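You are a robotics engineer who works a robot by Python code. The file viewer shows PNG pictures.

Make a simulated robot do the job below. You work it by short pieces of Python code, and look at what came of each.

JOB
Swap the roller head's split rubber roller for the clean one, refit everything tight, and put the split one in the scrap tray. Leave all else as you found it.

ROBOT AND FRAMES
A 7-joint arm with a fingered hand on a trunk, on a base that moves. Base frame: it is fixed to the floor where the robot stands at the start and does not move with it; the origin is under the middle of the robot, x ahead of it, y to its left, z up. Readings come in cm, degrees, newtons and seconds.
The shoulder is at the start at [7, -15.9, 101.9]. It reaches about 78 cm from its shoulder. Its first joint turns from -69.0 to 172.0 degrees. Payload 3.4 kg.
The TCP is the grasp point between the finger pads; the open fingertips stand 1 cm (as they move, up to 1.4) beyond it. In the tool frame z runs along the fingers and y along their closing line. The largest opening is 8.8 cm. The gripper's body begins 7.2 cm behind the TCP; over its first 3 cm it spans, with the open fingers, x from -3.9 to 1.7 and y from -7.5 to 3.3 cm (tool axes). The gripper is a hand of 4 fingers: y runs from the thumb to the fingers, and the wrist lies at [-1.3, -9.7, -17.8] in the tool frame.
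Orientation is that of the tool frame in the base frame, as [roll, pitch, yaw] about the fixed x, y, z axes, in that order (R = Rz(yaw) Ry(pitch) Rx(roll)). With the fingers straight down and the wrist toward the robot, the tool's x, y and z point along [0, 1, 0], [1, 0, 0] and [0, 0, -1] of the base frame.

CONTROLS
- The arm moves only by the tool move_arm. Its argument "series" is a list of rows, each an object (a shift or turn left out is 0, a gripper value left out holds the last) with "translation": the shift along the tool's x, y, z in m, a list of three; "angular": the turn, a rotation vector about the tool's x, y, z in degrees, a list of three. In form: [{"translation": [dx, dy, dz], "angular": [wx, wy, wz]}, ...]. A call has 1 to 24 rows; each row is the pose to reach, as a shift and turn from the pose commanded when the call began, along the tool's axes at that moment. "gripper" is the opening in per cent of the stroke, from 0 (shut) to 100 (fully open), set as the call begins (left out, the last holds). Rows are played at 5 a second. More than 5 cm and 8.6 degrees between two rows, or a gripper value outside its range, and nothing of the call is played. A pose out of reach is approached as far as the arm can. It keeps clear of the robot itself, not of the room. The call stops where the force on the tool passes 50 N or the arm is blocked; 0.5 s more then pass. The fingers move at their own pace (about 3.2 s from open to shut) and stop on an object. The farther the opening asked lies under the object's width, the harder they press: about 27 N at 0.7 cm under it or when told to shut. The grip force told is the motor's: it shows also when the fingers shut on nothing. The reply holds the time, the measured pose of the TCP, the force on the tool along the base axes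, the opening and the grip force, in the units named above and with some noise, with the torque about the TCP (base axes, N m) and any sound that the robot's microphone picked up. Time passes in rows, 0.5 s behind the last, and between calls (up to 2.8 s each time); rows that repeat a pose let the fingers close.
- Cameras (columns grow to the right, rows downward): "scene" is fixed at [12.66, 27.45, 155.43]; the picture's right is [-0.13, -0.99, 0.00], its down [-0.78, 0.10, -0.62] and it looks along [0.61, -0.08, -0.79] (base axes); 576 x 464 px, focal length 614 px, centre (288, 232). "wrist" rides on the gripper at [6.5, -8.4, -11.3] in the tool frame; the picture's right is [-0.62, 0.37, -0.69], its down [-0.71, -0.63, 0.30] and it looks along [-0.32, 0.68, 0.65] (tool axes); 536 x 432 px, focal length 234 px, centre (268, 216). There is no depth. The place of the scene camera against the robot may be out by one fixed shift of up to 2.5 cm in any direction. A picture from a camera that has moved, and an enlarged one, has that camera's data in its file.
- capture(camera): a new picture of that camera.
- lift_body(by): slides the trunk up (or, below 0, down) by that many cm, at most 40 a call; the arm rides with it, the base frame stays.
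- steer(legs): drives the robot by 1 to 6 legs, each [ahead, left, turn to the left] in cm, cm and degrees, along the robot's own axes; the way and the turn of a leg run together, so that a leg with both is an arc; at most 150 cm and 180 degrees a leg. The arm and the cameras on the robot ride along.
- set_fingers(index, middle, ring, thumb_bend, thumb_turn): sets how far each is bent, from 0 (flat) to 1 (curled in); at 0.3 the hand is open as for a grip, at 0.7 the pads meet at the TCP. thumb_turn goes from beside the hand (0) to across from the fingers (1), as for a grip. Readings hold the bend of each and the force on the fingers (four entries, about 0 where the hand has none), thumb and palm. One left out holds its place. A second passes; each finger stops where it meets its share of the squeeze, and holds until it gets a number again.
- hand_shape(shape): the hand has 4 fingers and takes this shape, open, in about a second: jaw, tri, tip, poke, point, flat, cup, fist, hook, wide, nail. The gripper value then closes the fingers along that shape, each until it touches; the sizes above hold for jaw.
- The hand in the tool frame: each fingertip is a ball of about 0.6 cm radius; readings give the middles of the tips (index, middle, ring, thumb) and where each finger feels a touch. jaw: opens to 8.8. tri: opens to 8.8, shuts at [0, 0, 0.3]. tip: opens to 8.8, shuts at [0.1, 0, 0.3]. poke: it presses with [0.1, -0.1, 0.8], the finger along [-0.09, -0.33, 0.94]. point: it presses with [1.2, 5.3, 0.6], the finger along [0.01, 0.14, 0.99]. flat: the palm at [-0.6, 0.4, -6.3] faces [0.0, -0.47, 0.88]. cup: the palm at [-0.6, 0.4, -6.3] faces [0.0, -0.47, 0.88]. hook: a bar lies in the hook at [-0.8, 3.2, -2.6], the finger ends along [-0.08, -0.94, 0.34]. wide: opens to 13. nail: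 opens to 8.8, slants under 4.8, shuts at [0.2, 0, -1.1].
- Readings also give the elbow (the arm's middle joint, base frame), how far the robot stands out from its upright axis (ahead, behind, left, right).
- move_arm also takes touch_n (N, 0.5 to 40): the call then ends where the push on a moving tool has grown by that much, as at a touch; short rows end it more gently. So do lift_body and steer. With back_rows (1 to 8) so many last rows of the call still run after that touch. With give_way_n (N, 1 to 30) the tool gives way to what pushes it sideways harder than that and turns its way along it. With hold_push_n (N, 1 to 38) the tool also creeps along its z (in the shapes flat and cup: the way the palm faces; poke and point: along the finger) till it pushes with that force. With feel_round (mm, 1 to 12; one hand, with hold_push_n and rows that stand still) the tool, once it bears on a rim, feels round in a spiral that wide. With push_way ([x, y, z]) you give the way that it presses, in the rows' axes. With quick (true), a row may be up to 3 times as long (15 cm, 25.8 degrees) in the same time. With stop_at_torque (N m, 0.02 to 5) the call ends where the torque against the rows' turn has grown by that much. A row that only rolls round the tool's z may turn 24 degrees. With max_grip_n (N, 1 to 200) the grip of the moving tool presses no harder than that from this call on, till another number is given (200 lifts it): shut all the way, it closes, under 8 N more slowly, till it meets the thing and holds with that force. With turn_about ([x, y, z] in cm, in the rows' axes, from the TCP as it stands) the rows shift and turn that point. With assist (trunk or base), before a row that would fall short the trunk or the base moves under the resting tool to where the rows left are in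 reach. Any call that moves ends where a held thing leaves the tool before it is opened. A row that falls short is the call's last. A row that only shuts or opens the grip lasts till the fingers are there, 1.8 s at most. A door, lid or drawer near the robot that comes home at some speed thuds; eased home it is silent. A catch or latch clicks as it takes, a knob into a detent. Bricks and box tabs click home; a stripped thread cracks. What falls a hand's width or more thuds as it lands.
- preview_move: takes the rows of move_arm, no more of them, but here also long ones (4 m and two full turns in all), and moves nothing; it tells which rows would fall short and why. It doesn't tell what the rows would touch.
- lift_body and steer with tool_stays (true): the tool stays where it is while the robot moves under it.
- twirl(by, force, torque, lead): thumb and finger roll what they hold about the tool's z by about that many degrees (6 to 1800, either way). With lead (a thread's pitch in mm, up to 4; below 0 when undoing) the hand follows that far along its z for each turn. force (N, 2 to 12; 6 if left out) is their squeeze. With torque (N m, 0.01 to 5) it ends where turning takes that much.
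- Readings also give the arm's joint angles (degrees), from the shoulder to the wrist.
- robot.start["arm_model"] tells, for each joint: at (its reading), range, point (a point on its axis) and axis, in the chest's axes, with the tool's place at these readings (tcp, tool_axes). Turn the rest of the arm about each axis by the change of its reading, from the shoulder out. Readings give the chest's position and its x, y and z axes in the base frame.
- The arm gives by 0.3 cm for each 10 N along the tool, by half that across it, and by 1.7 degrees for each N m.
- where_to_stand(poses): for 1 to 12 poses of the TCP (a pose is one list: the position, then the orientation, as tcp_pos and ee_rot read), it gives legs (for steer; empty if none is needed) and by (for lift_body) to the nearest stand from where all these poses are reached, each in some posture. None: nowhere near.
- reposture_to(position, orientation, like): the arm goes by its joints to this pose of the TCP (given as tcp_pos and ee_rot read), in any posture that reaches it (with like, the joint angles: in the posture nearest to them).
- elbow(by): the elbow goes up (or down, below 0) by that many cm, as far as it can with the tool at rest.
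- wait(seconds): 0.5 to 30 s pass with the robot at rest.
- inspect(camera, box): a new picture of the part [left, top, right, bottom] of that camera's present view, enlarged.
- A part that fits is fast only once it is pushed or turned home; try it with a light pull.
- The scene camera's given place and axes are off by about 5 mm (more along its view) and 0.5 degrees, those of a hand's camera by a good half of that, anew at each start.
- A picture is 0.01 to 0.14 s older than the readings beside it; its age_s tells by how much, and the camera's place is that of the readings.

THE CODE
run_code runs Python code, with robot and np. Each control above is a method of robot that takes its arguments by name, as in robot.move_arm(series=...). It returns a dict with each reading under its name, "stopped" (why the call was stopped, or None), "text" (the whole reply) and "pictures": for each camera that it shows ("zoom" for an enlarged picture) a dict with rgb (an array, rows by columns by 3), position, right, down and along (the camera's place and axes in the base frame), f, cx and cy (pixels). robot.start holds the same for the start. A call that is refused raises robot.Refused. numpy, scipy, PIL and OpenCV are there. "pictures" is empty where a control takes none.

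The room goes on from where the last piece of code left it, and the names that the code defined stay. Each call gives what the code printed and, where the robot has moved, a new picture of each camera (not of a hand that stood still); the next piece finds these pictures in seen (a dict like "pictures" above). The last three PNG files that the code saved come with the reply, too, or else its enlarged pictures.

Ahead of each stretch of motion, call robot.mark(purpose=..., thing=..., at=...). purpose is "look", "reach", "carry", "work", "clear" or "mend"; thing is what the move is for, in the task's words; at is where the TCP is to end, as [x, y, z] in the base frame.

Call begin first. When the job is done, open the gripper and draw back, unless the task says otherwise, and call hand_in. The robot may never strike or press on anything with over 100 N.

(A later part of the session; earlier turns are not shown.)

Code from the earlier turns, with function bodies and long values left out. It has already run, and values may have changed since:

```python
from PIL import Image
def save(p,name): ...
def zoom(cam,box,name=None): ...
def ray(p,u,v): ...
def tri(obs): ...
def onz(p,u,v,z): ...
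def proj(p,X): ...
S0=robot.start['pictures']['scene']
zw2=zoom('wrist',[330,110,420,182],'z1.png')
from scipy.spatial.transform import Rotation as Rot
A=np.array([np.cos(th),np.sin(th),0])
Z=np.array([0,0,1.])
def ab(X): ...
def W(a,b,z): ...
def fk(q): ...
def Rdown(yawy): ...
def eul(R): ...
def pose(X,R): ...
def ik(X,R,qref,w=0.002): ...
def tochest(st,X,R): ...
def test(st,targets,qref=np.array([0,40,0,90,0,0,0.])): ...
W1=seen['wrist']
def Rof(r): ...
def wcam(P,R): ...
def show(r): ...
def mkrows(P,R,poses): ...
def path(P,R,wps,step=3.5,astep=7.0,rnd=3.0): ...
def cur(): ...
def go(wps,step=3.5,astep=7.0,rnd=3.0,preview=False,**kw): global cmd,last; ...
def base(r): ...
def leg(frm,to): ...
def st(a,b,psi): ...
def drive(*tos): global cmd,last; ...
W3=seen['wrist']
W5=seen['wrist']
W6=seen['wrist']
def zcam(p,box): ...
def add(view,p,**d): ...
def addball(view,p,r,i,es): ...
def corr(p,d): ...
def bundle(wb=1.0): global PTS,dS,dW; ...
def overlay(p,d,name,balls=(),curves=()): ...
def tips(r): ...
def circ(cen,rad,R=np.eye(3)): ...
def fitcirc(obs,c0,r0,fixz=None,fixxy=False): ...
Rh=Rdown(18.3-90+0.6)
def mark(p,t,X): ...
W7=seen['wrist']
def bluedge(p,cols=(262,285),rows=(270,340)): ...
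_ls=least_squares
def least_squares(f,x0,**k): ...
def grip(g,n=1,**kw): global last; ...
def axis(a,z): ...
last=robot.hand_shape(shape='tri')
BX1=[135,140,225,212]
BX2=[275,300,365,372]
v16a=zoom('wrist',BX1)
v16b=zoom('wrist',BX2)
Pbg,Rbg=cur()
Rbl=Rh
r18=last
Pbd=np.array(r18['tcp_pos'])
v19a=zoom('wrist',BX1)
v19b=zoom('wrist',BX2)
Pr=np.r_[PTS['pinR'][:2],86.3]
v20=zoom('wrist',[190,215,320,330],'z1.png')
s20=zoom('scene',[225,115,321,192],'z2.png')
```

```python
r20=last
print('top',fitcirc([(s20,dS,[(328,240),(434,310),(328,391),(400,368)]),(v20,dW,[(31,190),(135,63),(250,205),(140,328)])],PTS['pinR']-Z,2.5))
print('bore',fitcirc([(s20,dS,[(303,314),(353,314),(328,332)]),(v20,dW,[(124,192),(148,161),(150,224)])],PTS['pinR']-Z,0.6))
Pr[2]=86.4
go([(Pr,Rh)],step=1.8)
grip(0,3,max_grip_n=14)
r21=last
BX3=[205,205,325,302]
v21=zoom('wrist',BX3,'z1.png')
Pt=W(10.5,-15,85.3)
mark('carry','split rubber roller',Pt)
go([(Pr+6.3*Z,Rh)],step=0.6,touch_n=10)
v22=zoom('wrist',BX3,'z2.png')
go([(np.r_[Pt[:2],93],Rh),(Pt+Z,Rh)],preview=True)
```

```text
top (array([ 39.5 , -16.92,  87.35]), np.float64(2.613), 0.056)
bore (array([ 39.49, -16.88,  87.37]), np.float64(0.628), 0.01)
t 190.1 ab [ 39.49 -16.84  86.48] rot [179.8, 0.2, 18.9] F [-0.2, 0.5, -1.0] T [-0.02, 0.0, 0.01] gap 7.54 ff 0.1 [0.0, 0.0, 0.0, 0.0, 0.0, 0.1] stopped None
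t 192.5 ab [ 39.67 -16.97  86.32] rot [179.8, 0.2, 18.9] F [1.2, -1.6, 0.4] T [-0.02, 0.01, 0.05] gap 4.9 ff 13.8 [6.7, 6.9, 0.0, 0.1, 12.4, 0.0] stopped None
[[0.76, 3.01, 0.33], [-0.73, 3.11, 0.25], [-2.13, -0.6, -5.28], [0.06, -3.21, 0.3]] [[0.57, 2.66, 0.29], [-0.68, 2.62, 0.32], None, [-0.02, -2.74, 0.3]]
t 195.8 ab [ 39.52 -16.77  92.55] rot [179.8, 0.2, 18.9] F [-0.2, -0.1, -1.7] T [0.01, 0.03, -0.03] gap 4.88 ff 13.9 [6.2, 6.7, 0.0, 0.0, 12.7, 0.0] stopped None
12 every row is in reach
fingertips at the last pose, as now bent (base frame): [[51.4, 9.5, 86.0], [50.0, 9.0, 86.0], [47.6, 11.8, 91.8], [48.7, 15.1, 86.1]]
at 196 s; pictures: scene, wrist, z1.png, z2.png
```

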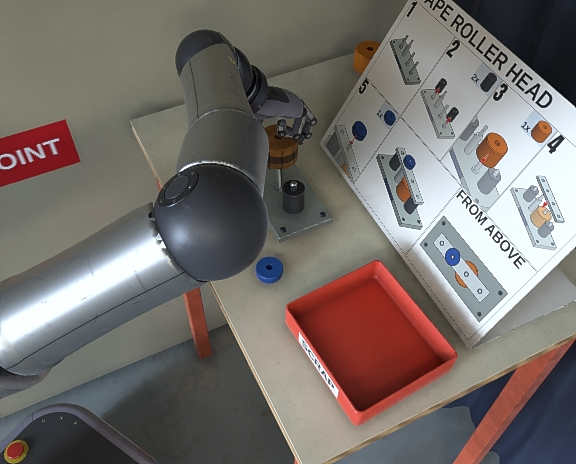

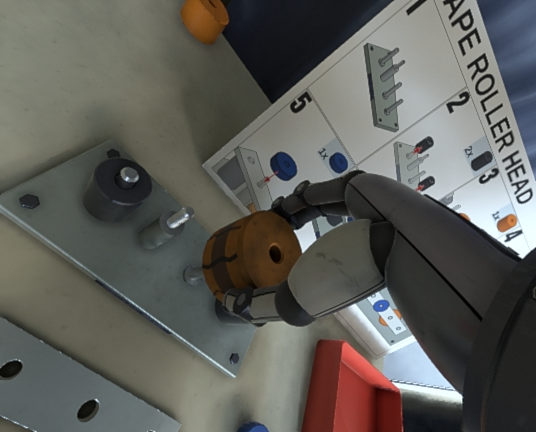

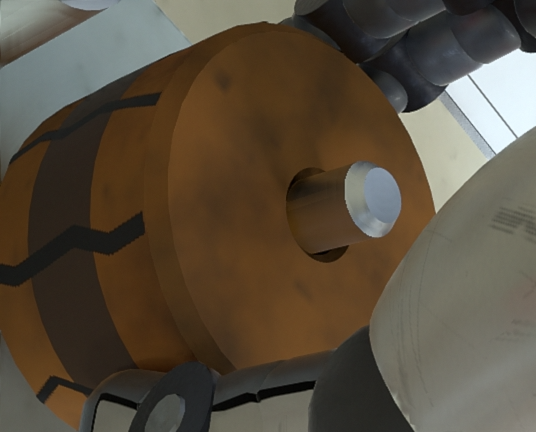

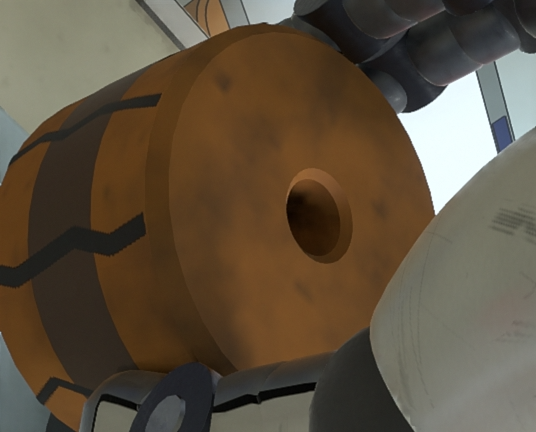

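```python
qs=corr(S0,dS);tc=np.mean([onz(qs,u,v,86) for u,v in [(286,305),(378,261),(457,354),(357,412)]],0);print(ab(tc))
Pt=np.r_[tc[:2],85.3]+1.0*A
mark('carry','split rubber roller',Pt)
go([(np.r_[Pt[:2],93.5],Rh),(Pt+1.0*Z,Rh)],step=4,rnd=4)
print(last['joint angles'],ab(last['elbow']))
s23=zoom('scene',[225,115,321,192],'z1.png');s23b=zoom('scene',[165,145,300,290],'z2.png')
go([(Pt-0.6*Z,Rh)],step=0.2,touch_n=3)
```

```text
[ 10.52 -15.49  86.  ]
t 199.1 ab [ 11.62 -15.46  86.3 ] rot [179.8, 0.1, 18.9] F [-0.6, -0.8, -0.9] T [0.0, 0.03, 0.01] gap 4.91 ff 14.0 [6.1, 6.3, 0.0, 0.1, 12.4, 0.0] stopped None
[142.8, 112.2, 53.1, 122.5, -123.6, -83.1, 41.5] [-7.16 15.72 94.07]
t 201.5 ab [ 11.61 -15.43  85.2 ] rot [179.8, 0.2, 18.9] F [-1.3, -0.5, 0.4] T [-0.01, 0.02, -0.03] gap 4.85 ff 14.3 [6.7, 6.5, 0.0, 0.0, 12.8, 0.0] stopped stopped in row 10: the force on the tool changed by as much as was asked; the commanded pose now lies on the row's line, as far along as the tool got
at 202 s; pictures: scene, wrist, z1.png, z2.png
```

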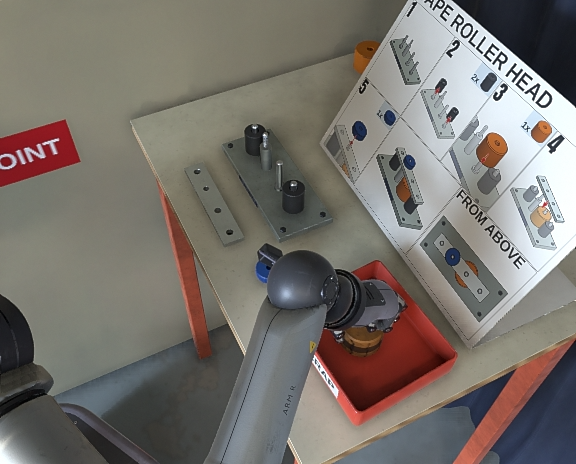

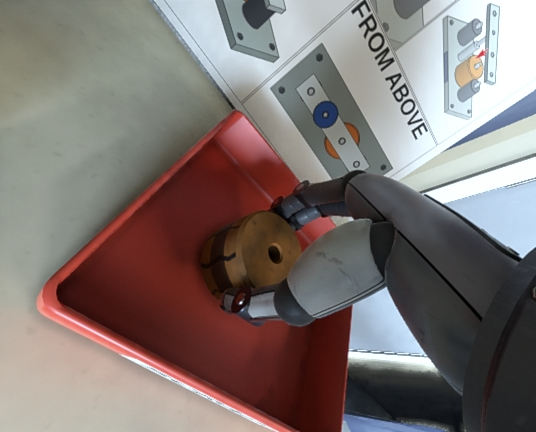

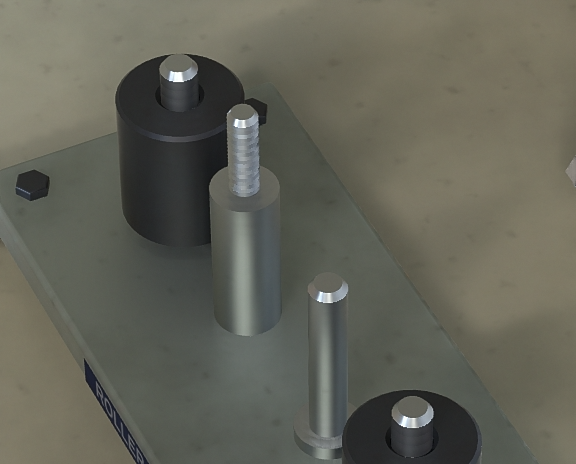

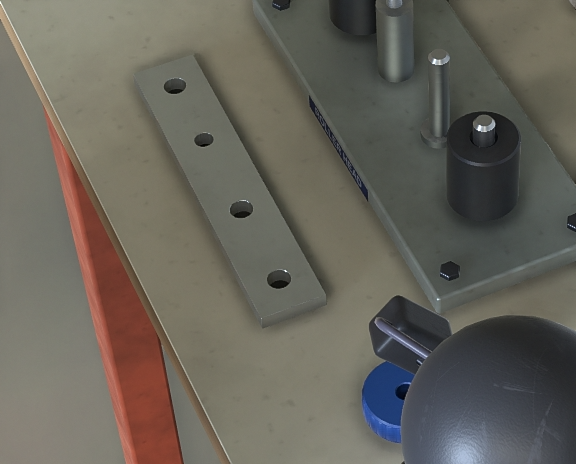

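```python
cw=lambda p:corr(p,dW)
TL,e=tri([(cw(W5),377,60),(cw(W6),422,29),(cw(zw2),511,97)]);print('TL',ab(TL),np.round(e,2))
BL,e=tri([(cw(W6),236,180),(cw(W7),243,188),(qs,320,143)]);print('BL',ab(BL),np.round(e,2))
for o in ([(qs,67,120),(cw(W3),319,127),(cw(W1),196,1)],[(qs,80,162),(cw(W3),296,142),(cw(W1),177,37)]):
    x,e=tri(o);print('sign',ab(x),np.round(e,2))
def segd(p1,p2,q1,q2):
    t=np.linspace(0,1,60)[:,None];a=p1+t*(p2-p1);b=q1+t*(q2-q1);return np.linalg.norm(a[:,None]-b[None],axis=2).min()
for stn in [(37.5,22.3,-60),(36.8,24.5,-60),(37,26,-50)]:
  for yy in (-58,-66):
    X,R_,Rz_,c_=tochest((*stn,102),W(61.1,-45.5,84.9),Rdown(18.3+yy));o=[]
    for j3 in (0,45,85):
        q,e=ik(X,R_,np.array([110,10,j3,50,-30-j3,-40,30.]));p=(Rz_@fk(q)[2].T).T+c_
        o.append((np.round(ab(p[3])).tolist(),round(q[3]),round(e,1),round(segd(p[4],p[5],BL,TL),1)))
    print(stn,yy,o)
s24=zoom('scene',[240,230,360,327],'z1.png')
overlay(s24,dS,'z1.png',[(cw(seen['wrist'])['position'],2.0)])
```

```text
TL [ 46.   -42.24 108.33] [0.07 0.05 0.07]
BL [ 46.02 -27.36  82.39] [0.03 0.03 0.05]
sign [67.68  9.58 84.26] [0.37 0.36 0.04]
sign [67.25  9.76 74.74] [0.19 0.31 0.19]
(37.5, 22.3, -60) -58 [([38.0, -16.0, 112.0], 52, np.float64(0.0), np.float64(7.7)), ([34.0, -18.0, 109.0], 52, np.float64(0.0), np.float64(6.6)), ([32.0, -19.0, 104.0], 52, np.float64(0.0), np.float64(5.4))]
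(37.5, 22.3, -60) -66 [([39.0, -15.0, 112.0], 53, np.float64(0.0), np.float64(9.2)), ([35.0, -18.0, 109.0], 53, np.float64(0.0), np.float64(7.9)), ([33.0, -19.0, 104.0], 53, np.float64(0.0), np.float64(6.4))]
(36.8, 24.5, -60) -58 [([39.0, -14.0, 108.0], 36, np.float64(0.0), np.float64(7.8)), ([36.0, -16.0, 106.0], 36, np.float64(0.0), np.float64(6.9)), ([35.0, -16.0, 103.0], 36, np.float64(0.0), np.float64(6.2))]
(36.8, 24.5, -60) -66 [([40.0, -14.0, 109.0], 37, np.float64(0.0), np.float64(9.1)), ([37.0, -15.0, 107.0], 37, np.float64(0.0), np.float64(8.2)), ([35.0, -16.0, 103.0], 37, np.float64(0.0), np.float64(7.2))]
(37, 26, -50) -58 [([39.0, -15.0, 111.0], 47, np.float64(0.0), np.float64(7.9)), ([36.0, -16.0, 108.0], 47, np.float64(0.0), np.float64(6.9)), ([34.0, -17.0, 103.0], 47, np.float64(0.0), np.float64(5.9))]
(37, 26, -50) -66 [([40.0, -14.0, 111.0], 48, np.float64(0.0), np.float64(9.3)), ([36.0, -16.0, 108.0], 48, np.float64(0.0), np.float64(8.2)), ([35.0, -17.0, 104.0], 48, np.float64(0.0), np.float64(7.0))]
at 202 s; pictures: z1.png
```

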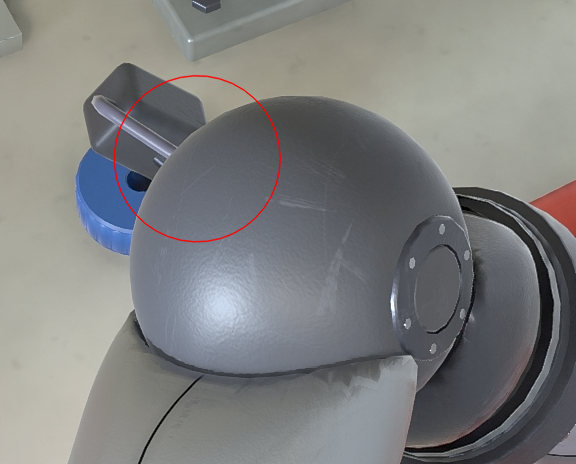

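```python
P,R=cur()
mark('clear','split rubber roller',P+9*Z)
grip(84)
Rs=Rdown(18.3-65);Ps=np.r_[PTS['spare'][:2],84.85]
mark('reach','clean rubber roller',Ps)
go([(P+10.5*Z,Rh),(W(49.1,-20.6,95.5),Rs)],step=4.5,rnd=4)
print(last['joint angles'],ab(last['elbow']))
if not last['stopped']:
    drive((36.8,24.5,-60))
    print(last['joint angles'],ab(last['elbow']))
    go([(Ps+6*Z,Rs),(Ps,Rs)],preview=True)
```

```text
t 202.8 ab [ 11.58 -15.44  85.17] rot [179.8, 0.1, 18.9] F [0.2, -0.5, -0.1] T [-0.02, 0.02, -0.01] gap 7.52 ff 0.0 [0.0, 0.0, 0.0, 0.1, 0.0, 0.1] stopped None
[[0.82, 4.33, 0.35], [-0.76, 4.23, 0.38], [-2.03, -0.6, -4.68], [0.02, -4.37, 0.28]] None
t 206.6 ab [ 49.13 -20.56  95.44] rot [-179.7, -0.4, 43.1] F [0.6, 0.0, 0.6] T [0.0, 0.0, -0.02] gap 7.52 ff 0.0 [0.0, 0.0, 0.0, 0.0, 0.0, 0.0] stopped None
[122.2, 32.8, 61.3, 79.4, -90.5, -60.9, 52.7] [ 17.4    0.61 113.94]
[[17.838740864501823, -0.08705130594616416, -0.2391839759990475]] now [36.75 24.45  0.  ] -59.980167293095235 [62.53, 57.81, -41.8] [69.2, 25.5, 25.3, 36.6]
t 208.4 ab [ 57.79 -36.13  95.39] rot [-179.7, 0.1, 42.8] F [0.0, -0.4, 0.0] T [0.0, -0.02, 0.0] gap 7.52 ff 0.0 [0.0, 0.0, 0.0, 0.0, 0.1, 0.1] stopped None
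[122.2, 32.6, 61.1, 79.4, -90.6, -61.1, 52.8] [ 26.27 -14.73 113.94]
7 every row is in reach
fingertips at the last pose, as now bent (base frame): [[110.8, -3.6, 84.5], [109.7, -4.6, 84.4], [105.3, -2.0, 89.5], [104.2, 2.2, 84.5]]
at 208 s; pictures: scene, wrist
```

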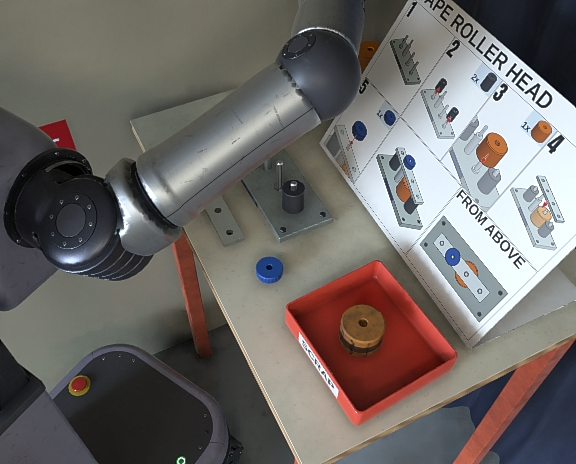

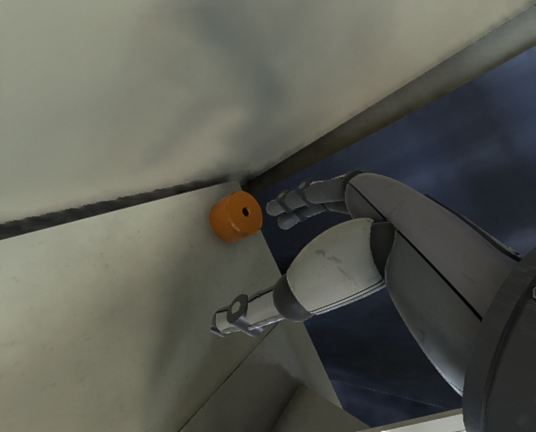

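```python
v25=zoom('wrist',[192,180,282,252],'z1.png')
print(proj(cw(v25),PTS['spare']))
go([(Ps+4.5*Z,Rs)],step=2.5)
print(last['joint angles'],ab(last['elbow']))
v26=zoom('wrist',[170,215,290,312],'z2.png');print(proj(cw(v26),PTS['spare']))
```

```text
[323.62 192.73]
t 210.1 ab [ 61.06 -45.54  89.23] rot [179.9, 0.1, 43.5] F [0.1, -0.1, 0.9] T [0.01, 0.01, 0.02] gap 7.52 ff 0.0 [0.0, 0.0, 0.0, 0.0, 0.0, 0.0] stopped None
[103.4, 15.2, 63.8, 36.2, -80.8, -53.8, 28.1] [ 36.1  -15.16 107.32]
[285.63 220.23]
at 210 s; pictures: scene, wrist, z1.png, z2.png
```

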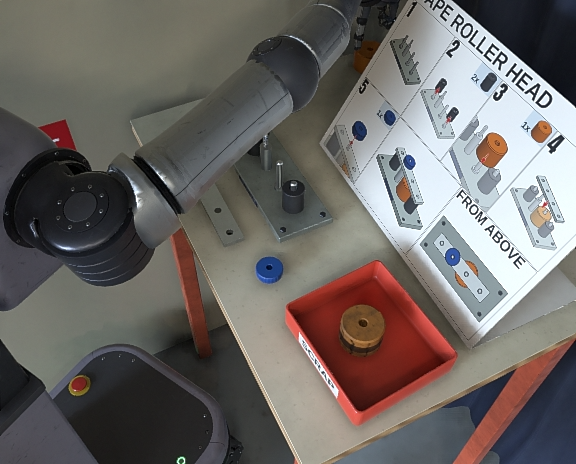

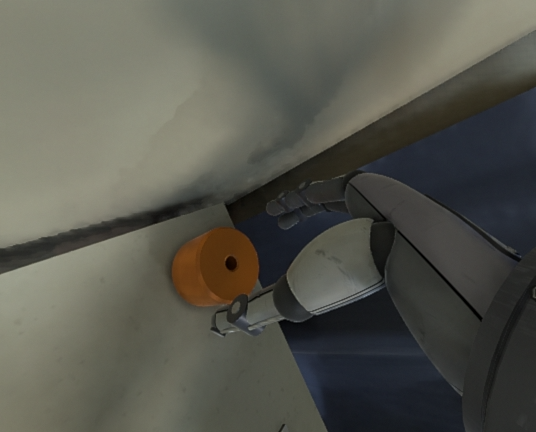

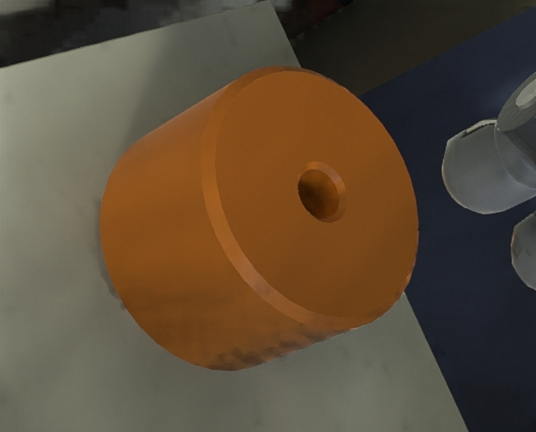

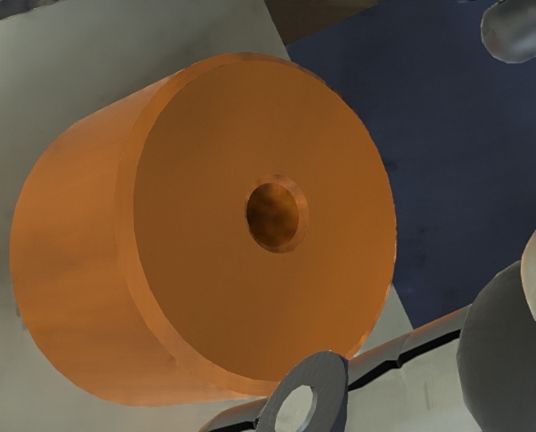

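```python
x=onz(cw(v26),277,214,85.85);print(ab(x))
Ps=np.r_[0.6*x[:2]+0.4*PTS['spare'][:2],84.95]
go([(Ps,Rs)],step=1.6)
grip(0,3,max_grip_n=14)
r27=last
v27=zoom('wrist',BX3,'z1.png')
mark('carry','clean rubber roller',Pr)
go([(Ps+4*Z,Rs),(W(58,-36.5,94.5),Rs),(W(54,-28,95),Rdown(18.3-72))],step=3)
print(last['joint angles'],ab(last['elbow']))
v28=zoom('wrist',BX3,'z2.png')
```

```text
[ 61.29 -45.4   85.85]
t 211.5 ab [ 61.06 -45.43  84.79] rot [179.9, 0.1, 43.5] F [0.1, -0.3, 0.0] T [-0.04, 0.0, -0.02] gap 7.52 ff 0.1 [0.0, 0.0, 0.1, 0.1, 0.0, 0.0] stopped None
t 213.9 ab [ 61.08 -45.45  84.78] rot [179.9, 0.1, 43.5] F [0.5, 0.0, -0.4] T [0.04, 0.01, 0.03] gap 5.0 ff 14.3 [6.6, 6.6, 0.0, 0.0, 12.6, 0.0] stopped None
[[0.77, 2.94, 0.29], [-0.64, 2.92, 0.33], [-2.05, -0.62, -5.14], [0.0, -3.27, 0.37]] [[0.6, 2.44, 0.35], [-0.6, 2.61, 0.28], None, [0.01, -2.9, 0.36]]
t 216.6 ab [ 54.02 -27.8   94.95] rot [179.9, 0.0, 36.4] F [0.1, -0.5, -1.3] T [-0.02, -0.05, 0.01] gap 4.86 ff 13.8 [6.4, 6.9, 0.0, 0.0, 13.1, 0.2] stopped None
[132.7, 40.8, 57.1, 105.9, -96.9, -67.6, 75.7] [ 21.13 -13.28 116.2 ]
at 217 s; pictures: scene, wrist, z1.png, z2.png
```

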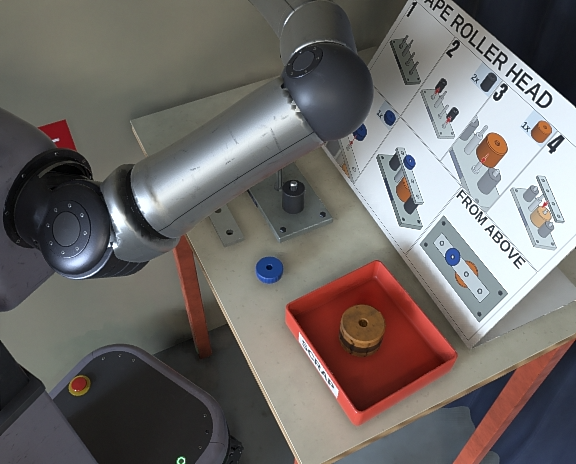

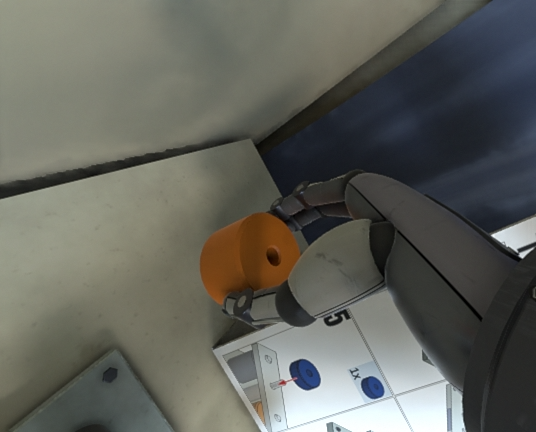

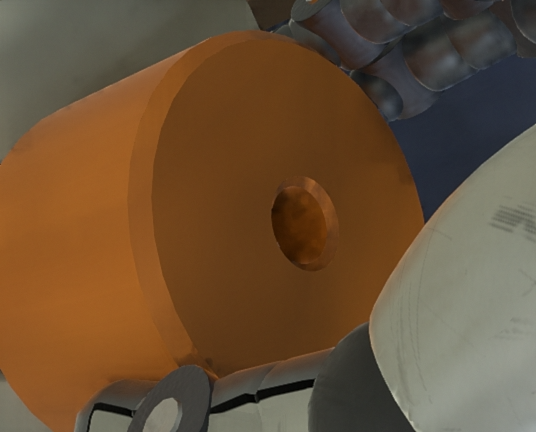

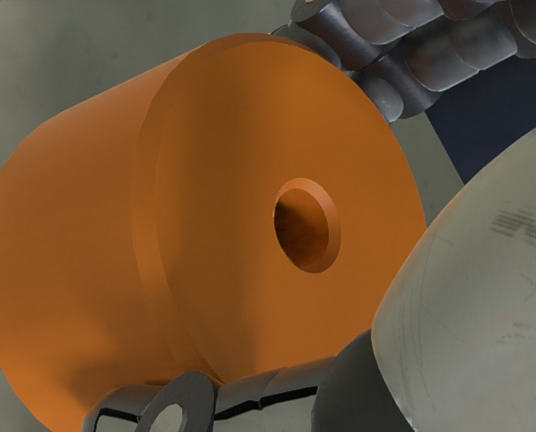

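```python
def tcam(box): return cw(zcam(wcam(np.zeros(3),np.eye(3)),box))
tc3=tcam(BX3)
ho=onz(tc3,320,216,-1.0);hn=onz(tc3,307,225,-1.03);print(ho,hn)
drive((28,40,-60))
Pi=np.r_[PTS['pinR'][:2],92.2]+0.03*A-Rh@np.r_[hn[:2],0]
go([(Pi+2*Z,Rh),(Pi,Rh)],step=2.5,rnd=1.5)
print(ab(Pi),last['joint angles'])
r29=last
v29=zoom('wrist',[150,190,320,327],'z1.png')
s29=zoom('scene',[235,105,331,182],'z2.png')
v29b=zoom('wrist',[100,145,210,234]);print(proj(cw(v29b),PTS['pinF']),proj(cw(v29b),PTS['stud']));save(v29b,'z3.png')
```

```text
[-0.07  0.07 -1.  ] [ 0.08 -0.24 -1.03]
[[-17.777132344923192, 0.19387948713646683, -0.016022575369269987]] now [28.01 40.03  0.  ] -60.09769654160867 [49.2, 70.38, -41.9] [59.5, 25.9, 25.4, 39.9]
t 218.5 ab [ 44.92 -12.27  94.8 ] rot [179.8, 0.0, 36.3] F [-0.3, -0.8, -0.6] T [0.02, -0.01, -0.03] gap 4.91 ff 14.1 [6.5, 6.5, 0.0, 0.0, 12.9, 0.0] stopped None
t 220.2 ab [ 39.55 -17.06  92.2 ] rot [-179.8, 0.3, 18.8] F [0.6, -0.3, -0.7] T [0.0, 0.04, 0.0] gap 4.91 ff 13.5 [6.5, 6.6, 0.1, 0.1, 12.9, 0.1] stopped None
[ 39.39 -17.06  92.2 ] [131.6, 44.0, 51.4, 102.8, -100.9, -71.8, 85.4]
[136.97 147.22] [431.16 335.96]
at 220 s; pictures: scene, wrist, z1.png, z2.png, z3.png
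```

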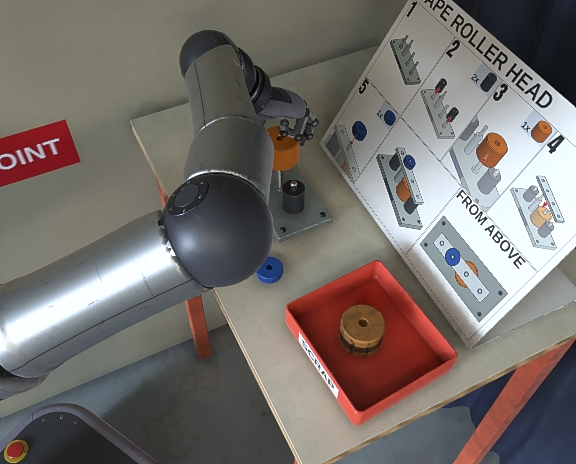

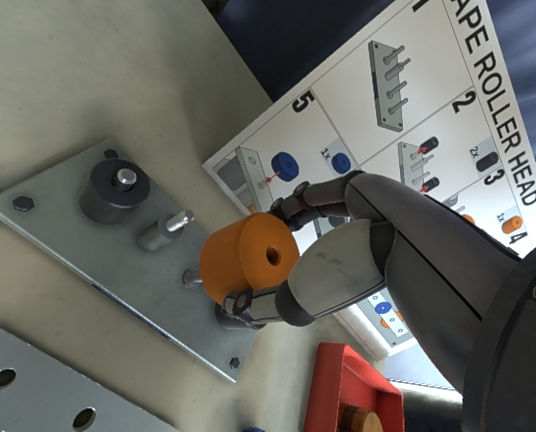

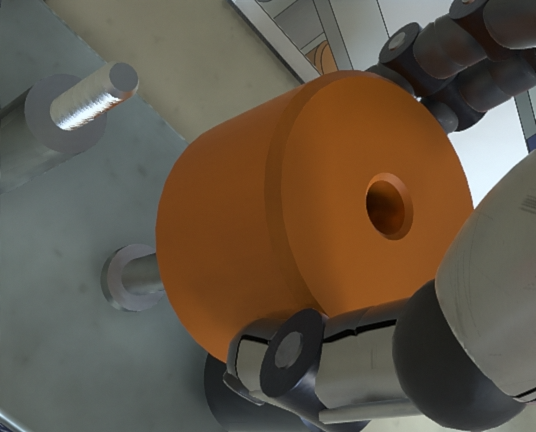

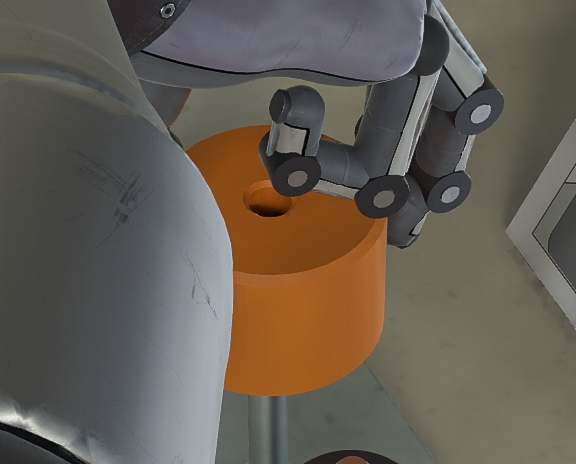

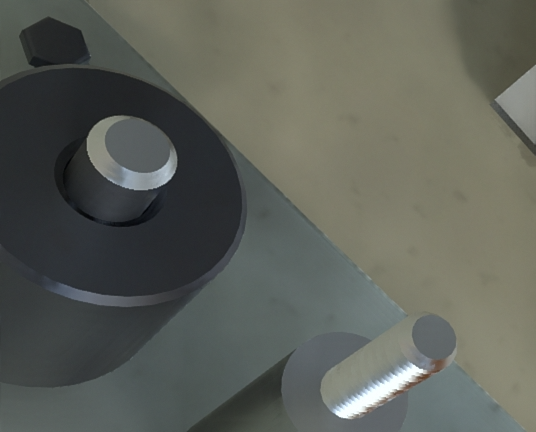

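```python
x,e=tri([(corr(s29,dS),269,199),(cw(v29),390,206)]);print(ab(x),np.round(e,2),ab(PTS['pinR']))
print('bottom',fitcirc([(s29,dS,[(225,390),(268,396),(330,383),(370,353)])],PTS['pinR']+Z,2.7,fixz=x[2]-3.75))
d=PTS['pinR']-x;d[2]=0;print(d)
if np.linalg.norm(d)<0.35:
    P,R=cur();mark('work','clean rubber roller onto its pin',np.r_[(P+d)[:2],86.3])
    go([(P+0.8*d-0.4*Z,R),(P+0.8*d-1.8*Z,R)],step=0.22,rnd=0.1,touch_n=5)
    if not last['stopped']:
        go([(np.r_[(P+0.8*d)[:2],85.9],R)],step=0.3,touch_n=5)
v30=zoom('wrist',BX3,'z1.png')
s30=zoom('scene',[225,115,321,192],'z2.png')
```

```text
[ 39.46 -16.9   93.28] [0. 0.] [ 39.44 -16.83  88.48]
bottom (array([ 39.49, -16.87,  89.48]), np.float64(2.853), 0.004)
[-0.04  0.07  0.  ]
t 223.2 ab [ 39.61 -17.19  90.5 ] rot [-179.7, 0.3, 18.8] F [-2.3, 1.3, -1.0] T [0.03, 0.0, 0.05] gap 4.91 ff 14.1 [6.1, 6.2, 0.0, 0.1, 13.2, 0.0] stopped None
t 227.3 ab [ 39.52 -17.08  86.53] rot [-179.8, 0.3, 18.8] F [-0.5, -1.0, 1.2] T [-0.04, -0.01, 0.03] gap 4.92 ff 14.4 [6.9, 6.8, 0.0, 0.0, 13.2, 0.0] stopped stopped in row 17: the force on the tool changed by as much as was asked; the commanded pose now lies on the row's line, as far along as the tool got
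at 227 s; pictures: scene, wrist, z1.png, z2.png
```

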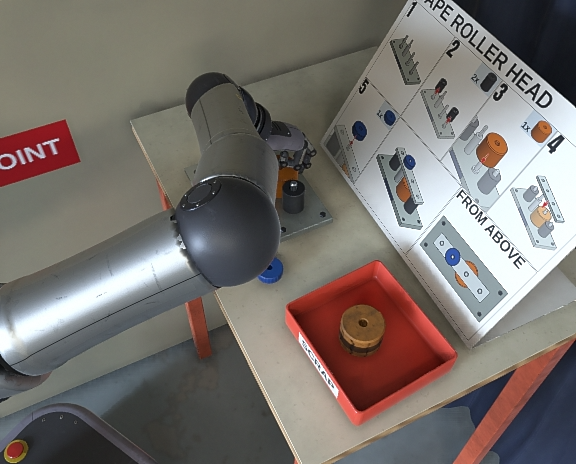

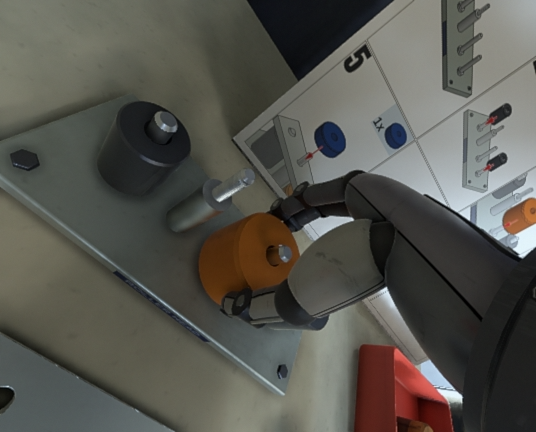

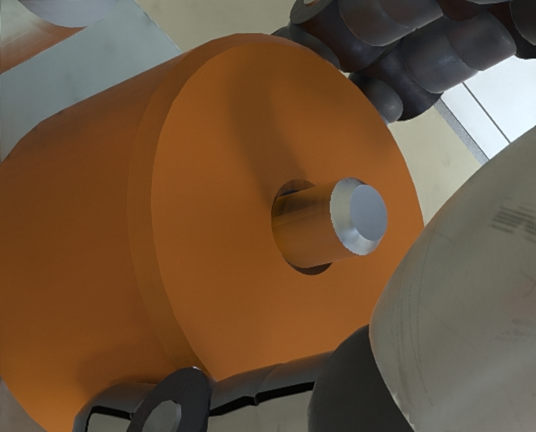

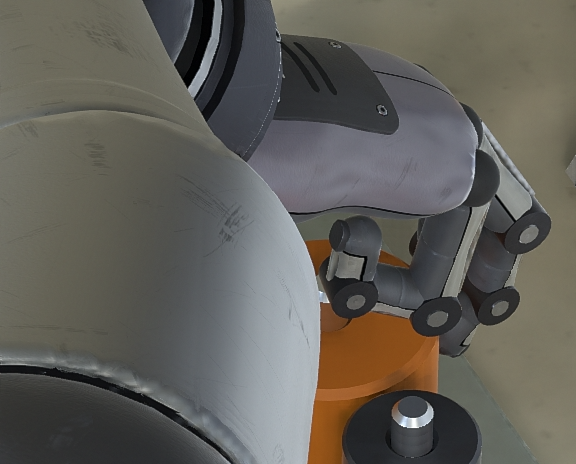

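```python
cs=lambda p:corr(p,dS)
hF,e1=tri([(cs(s23b),175,86),(cw(v19a),357,307)]);hN,e2=tri([(cs(s23b),279,279),(cw(v19b),300,167)])
print(ab(hF),ab(hN),np.round(e1,2),np.round(e2,2),np.linalg.norm(hF-hN))
yawb=np.degrees(np.arctan2(*(hF-hN)[[1,0]]));print(yawb-18.3)
Rg=Rdown(yawb-90);Pg=np.r_[((hF+hN)/2)[:2],83.0]
P,R=cur()
mark('clear','clean rubber roller',P+5*Z)
grip(80)
mark('reach','top bar of the roller head',Pg)
go([(np.r_[P[:2],92],R),(np.r_[Pg[:2],92],Rg),(np.r_[Pg[:2],89.5],Rg)],step=3,rnd=2)
go([(Pg+0.6*Z,Rg)],step=1.6,gripper=52)
go([(Pg-0.5*Z,Rg)],step=0.15,touch_n=2.5)
print(last['fingertips'],last.get('touch'))
BX1=[120,125,210,197];BX2=[270,295,360,367]
v31a=zoom('wrist',BX1,'z1.png');v31=zoom('wrist',[200,205,320,320],'z2.png');s31=zoom('scene',[235,130,331,207],'z3.png')
```

```text
[48.36 -6.55 82.62] [34.82 -6.56 82.62] [0.03 0.03] [0.03 0.03] 13.532946583409403
0.06052034942422324
t 228.5 ab [ 39.65 -17.14  86.36] rot [-179.8, 0.3, 18.8] F [-0.8, -0.5, -0.3] T [0.04, 0.01, -0.01] gap 7.14 ff 0.0 [0.1, 0.0, 0.0, 0.1, 0.0, 0.0] stopped None
[[0.73, 4.04, 0.39], [-0.75, 4.06, 0.41], [-2.17, -0.62, -4.82], [-0.06, -4.17, 0.31]] None
t 230.6 ab [41.46 -6.56 89.48] rot [179.8, -0.1, 18.5] F [0.4, 0.6, 0.2] T [0.0, -0.04, -0.03] gap 7.15 ff 0.0 [0.0, 0.0, 0.0, 0.0, 0.0, 0.0] stopped None
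t 231.9 ab [41.61 -6.59 83.62] rot [179.8, -0.1, 18.5] F [0.6, 0.5, -0.3] T [0.02, 0.01, 0.0] gap 4.52 ff 0.0 [0.0, 0.0, 0.0, 0.0, 0.0, 0.0] stopped None
t 233.9 ab [41.48 -6.61 83.2 ] rot [179.8, 0.0, 18.5] F [0.7, -0.5, -0.1] T [0.01, 0.0, 0.0] gap 4.47 ff 0.0 [0.0, 0.0, 0.0, 0.0, 0.0, 0.1] stopped stopped in row 8: the force on the tool changed by as much as was asked; the commanded pose now lies on the row's line, as far along as the tool got
[[0.75, 2.95, 0.3], [-0.71, 2.85, 0.32], [-2.14, -0.52, -4.61], [0.05, -2.87, 0.27]] None
at 234 s; pictures: scene, wrist, z1.png, z2.png, z3.png
```

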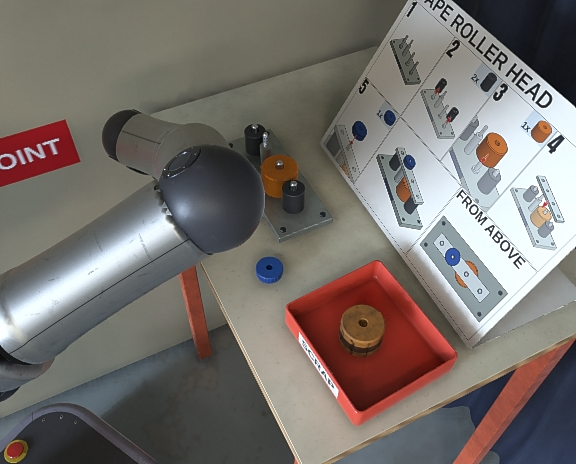

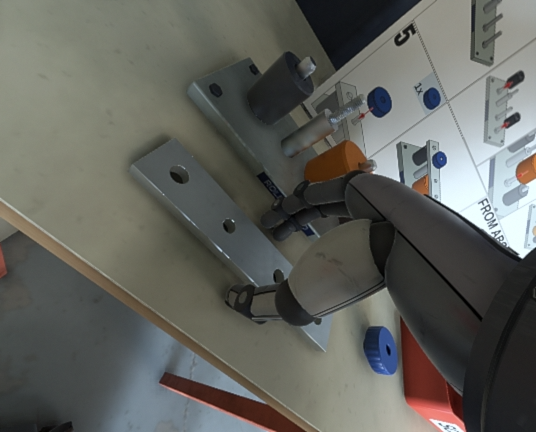

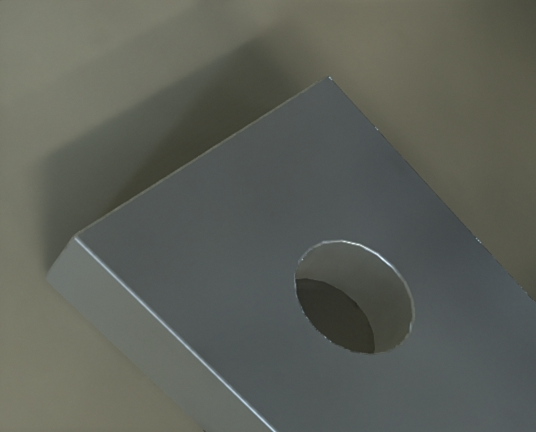

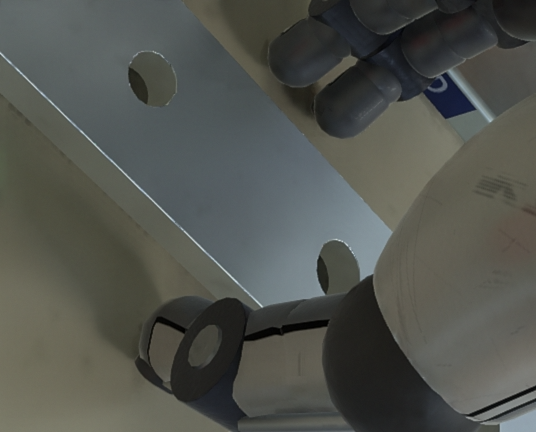

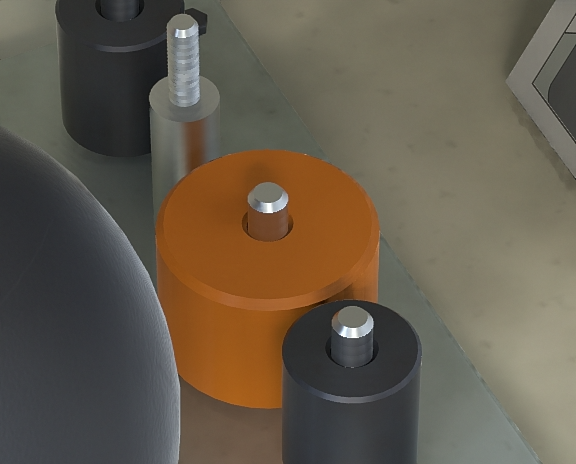

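```python
last=robot.move_arm(series=[{}]*3,hold_push_n=4);cmd=None;show(last);print(last['fingertips'],last.get('touch'))
grip(0,6,max_grip_n=14,hold_push_n=4);cmd=None
r32=last
v32a=zoom('wrist',BX1,'z1.png');v32=zoom('wrist',[200,205,320,320],'z2.png');v32b=zoom('wrist',BX2,'z3.png')
```

```text
t 234.9 ab [41.49 -6.62 83.19] rot [179.8, -0.1, 18.5] F [-0.5, -1.2, 7.5] T [0.16, 0.03, -0.02] gap 4.55 ff 0.0 [0.1, 1.2, 0.0, 0.0, 5.7, 0.1] stopped None
[[0.75, 2.95, 0.3], [-0.71, 2.85, 0.32], [-2.14, -0.52, -4.61], [-0.05, -2.84, 0.29]] [None, [-1.13, 2.78, 0.99], None, [0.27, -3.33, 1.03]]
t 237.7 ab [41.61 -6.67 83.02] rot [179.7, -0.2, 18.5] F [-0.5, 0.5, 4.4] T [0.01, -0.03, 0.02] gap 2.39 ff 13.8 [11.6, 5.9, 0.0, 0.0, 15.6, 0.0] stopped None
[[0.77, 1.55, 0.42], [-0.83, 1.59, 0.28], [-2.16, -0.48, -5.39], [0.05, -2.34, 0.2]] [[0.83, 1.38, 0.52], [-0.78, 1.24, 0.3], None, [0.05, -1.94, 0.31]]
at 238 s; pictures: scene, wrist, z1.png, z2.png, z3.png
```

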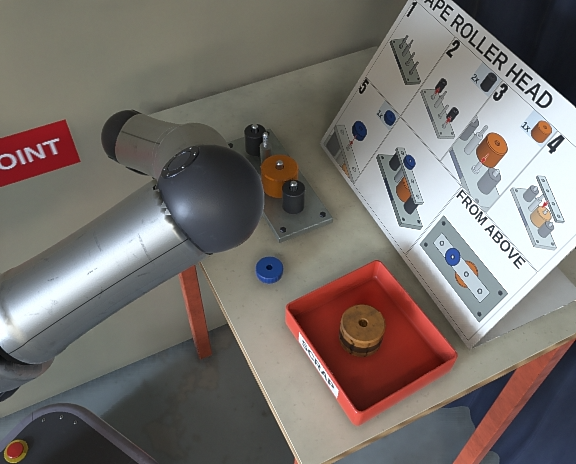

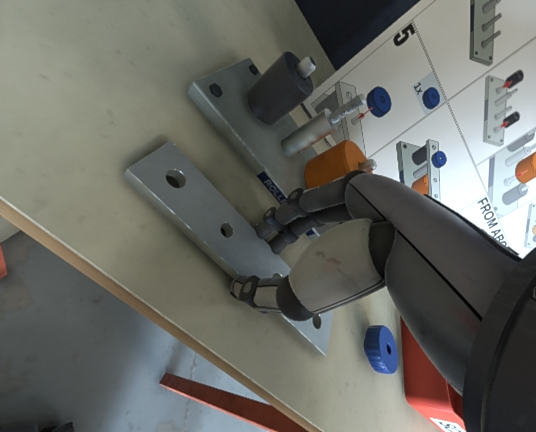

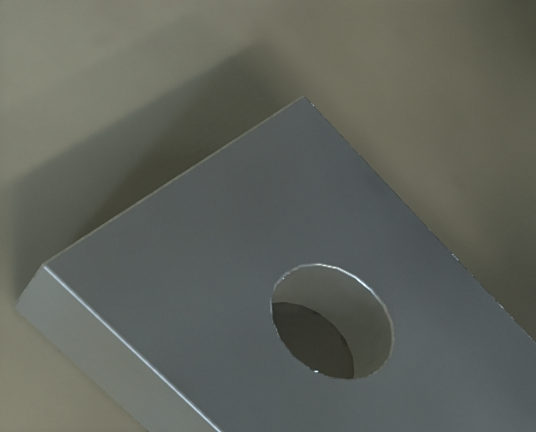

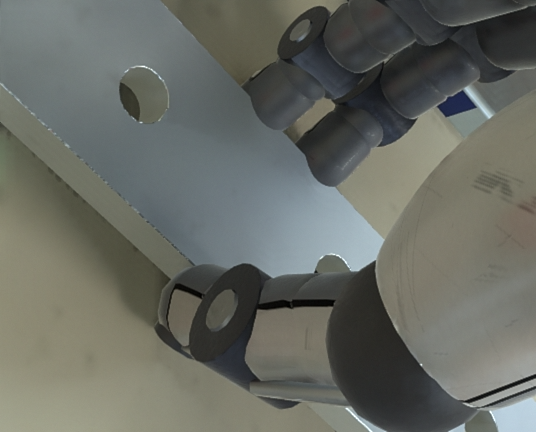

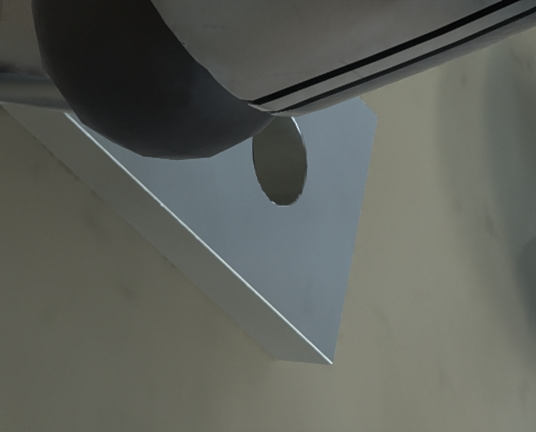

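```python
mark('carry','top bar of the roller head',axis(41.55,88.7))
P,R=cur()
go([(P+1.6*Z,R)],step=0.5)
print(last['fingertips'],last.get('touch'))
v33a=zoom('wrist',BX1,'z1.png');v33=zoom('wrist',[200,205,320,320],'z2.png');v33b=zoom('wrist',BX2,'z3.png')
```

```text
t 239.1 ab [41.54 -6.56 84.38] rot [179.8, -0.1, 18.5] F [-0.1, 0.1, -1.8] T [-0.03, -0.02, -0.01] gap 2.41 ff 14.7 [7.5, 6.2, 0.0, 0.0, 13.7, 0.0] stopped None
[[0.77, 1.55, 0.42], [-0.83, 1.59, 0.28], [-2.09, -0.39, -5.49], [0.05, -2.34, 0.2]] [[0.86, 1.29, 0.37], [-0.85, 1.28, 0.28], None, [-0.04, -1.81, 0.17]]
at 239 s; pictures: scene, wrist, z1.png, z2.png, z3.png
```

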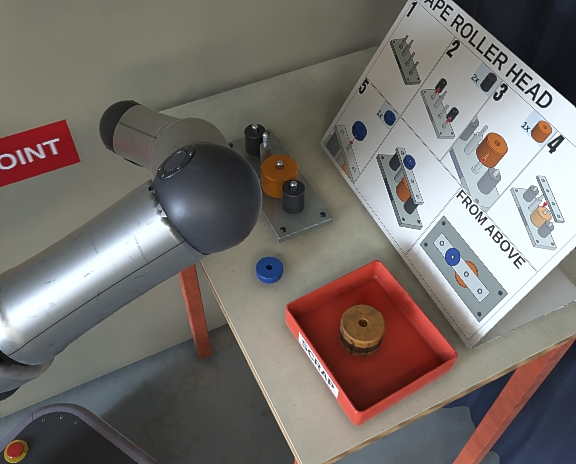

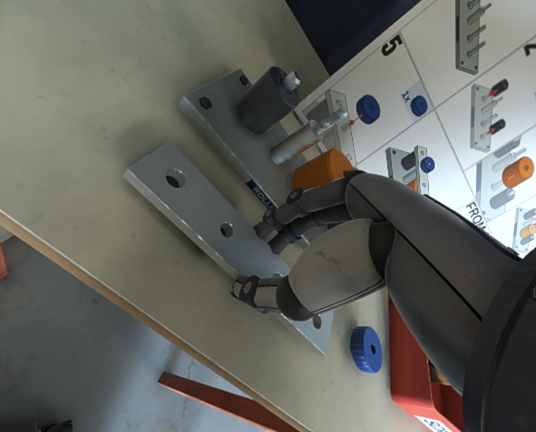

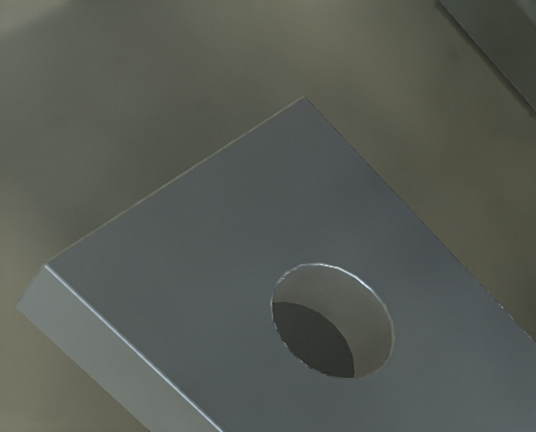

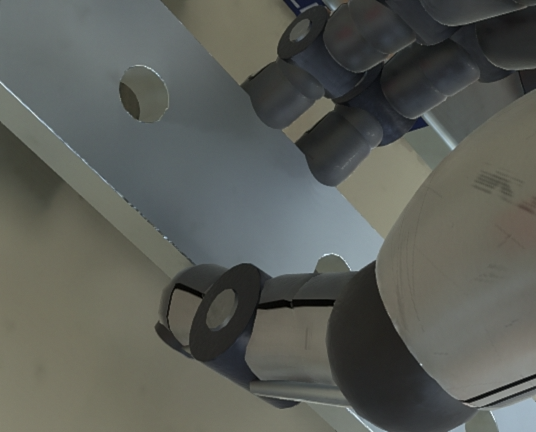

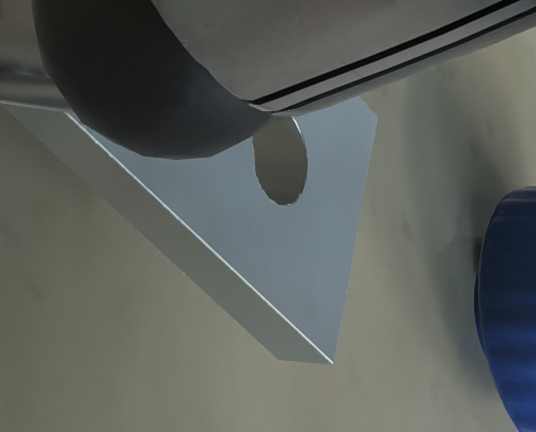

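```python
zb_=88.31
BM={'FL':PTS['barFL'],'FR':PTS['barFR'],'NL':PTS['barNL'],'NR':PTS['barNR'],'hF':np.r_[PTS['pinF'][:2],zb_],'hS':np.r_[PTS['stud'][:2],zb_],'hN':np.r_[PTS['pinN'][:2],zb_]}
BXM=[200,205,320,320]
def pnp(obs,P0,R0_):
    def res(x):
        R=R0_@Rot.from_rotvec(x[3:],degrees=True).as_matrix()
        return np.concatenate([(proj(tcam(b),R.T@(X-x[:3]))-np.array(uv))*w for b,X,uv,w in obs])
    s=_ls(res,np.r_[P0,0,0,0]);print('pnp',ab(s.x[:3]),s.x[3:],'res',s.fun)
    return s.x[:3],R0_@Rot.from_rotvec(s.x[3:],degrees=True).as_matrix()
Pf,Rf=pnp([(BX1,BM['FL'],(45,264),.5),(BX1,BM['FR'],(303,96),.5),(BX1,BM['hF'],(333,320.5),1),(BXM,BM['hS'],(144,94),1),(BX2,BM['hN'],(281,159),1),(BX2,BM['NL'],(333,363),.5),(BX2,BM['NR'],(378,116),.5)],axis(41.5,88.7),Rh)
R32=Rof(r32);print('flat:',ab(onz(cw(v32a),332,321,82.62)),ab(onz(cw(v32b),280,160,82.62)),ab(r32['tcp_pos']))
```

```text
pnp [ 41.46 -17.11  88.71] [-0.48  0.18  0.2 ] res [-0.75 -0.8   1.35 -0.03  0.35  0.3  -1.27  0.98 -0.01 -0.69  0.53  1.16 -0.12 -0.97]
flat: [48.42 -6.18 82.62] [34.75 -6.24 82.62] [41.61 -6.67 83.02]
at 239 s; pictures: none, as the robot has not moved
```

```python
Rf=Rh@Rot.from_rotvec([-0.2,0.1,0.2],degrees=True).as_matrix()
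P,R=cur()
go([(np.r_[P[:2],93],Rf),(np.r_[Pf[:2],93],Rf),(Pf+3.05*Z,Rf)],step=2.2,rnd=2.5)
r34=last
v34a=zoom('wrist',BX1);v34b=zoom('wrist',BX2);v34=zoom('wrist',BXM)
Image.fromarray(np.hstack([v34a['rgb'],v34b['rgb']])).save('z1.png')
BXP=[140,185,250,274];v34p=zoom('wrist',BXP,'z2.png')
s34=zoom('scene',[235,125,331,202],'z3.png')
print(proj(cw(v34p),PTS['pinF']),proj(cw(v34p),PTS['stud']),proj(cw(v34b),PTS['pinN']))
print([proj(cs(s34),BM[k]+3.05*Z) for k in('hN','NL','NR')])
```

```text
t 241.7 ab [ 41.36 -17.12  91.47] rot [179.9, 0.0, 18.5] F [-1.3, 0.5, -1.0] T [0.04, 0.01, -0.01] gap 2.38 ff 13.4 [7.8, 5.9, 0.1, 0.0, 13.8, 0.0] stopped None
[71.28 29.36] [366.56 214.96] [110.09 134.36]
[array([354.53, 265.61]), array([327.2 , 335.03]), array([449.39, 290.07])]
at 242 s; pictures: scene, wrist, z1.png, z2.png, z3.png
```

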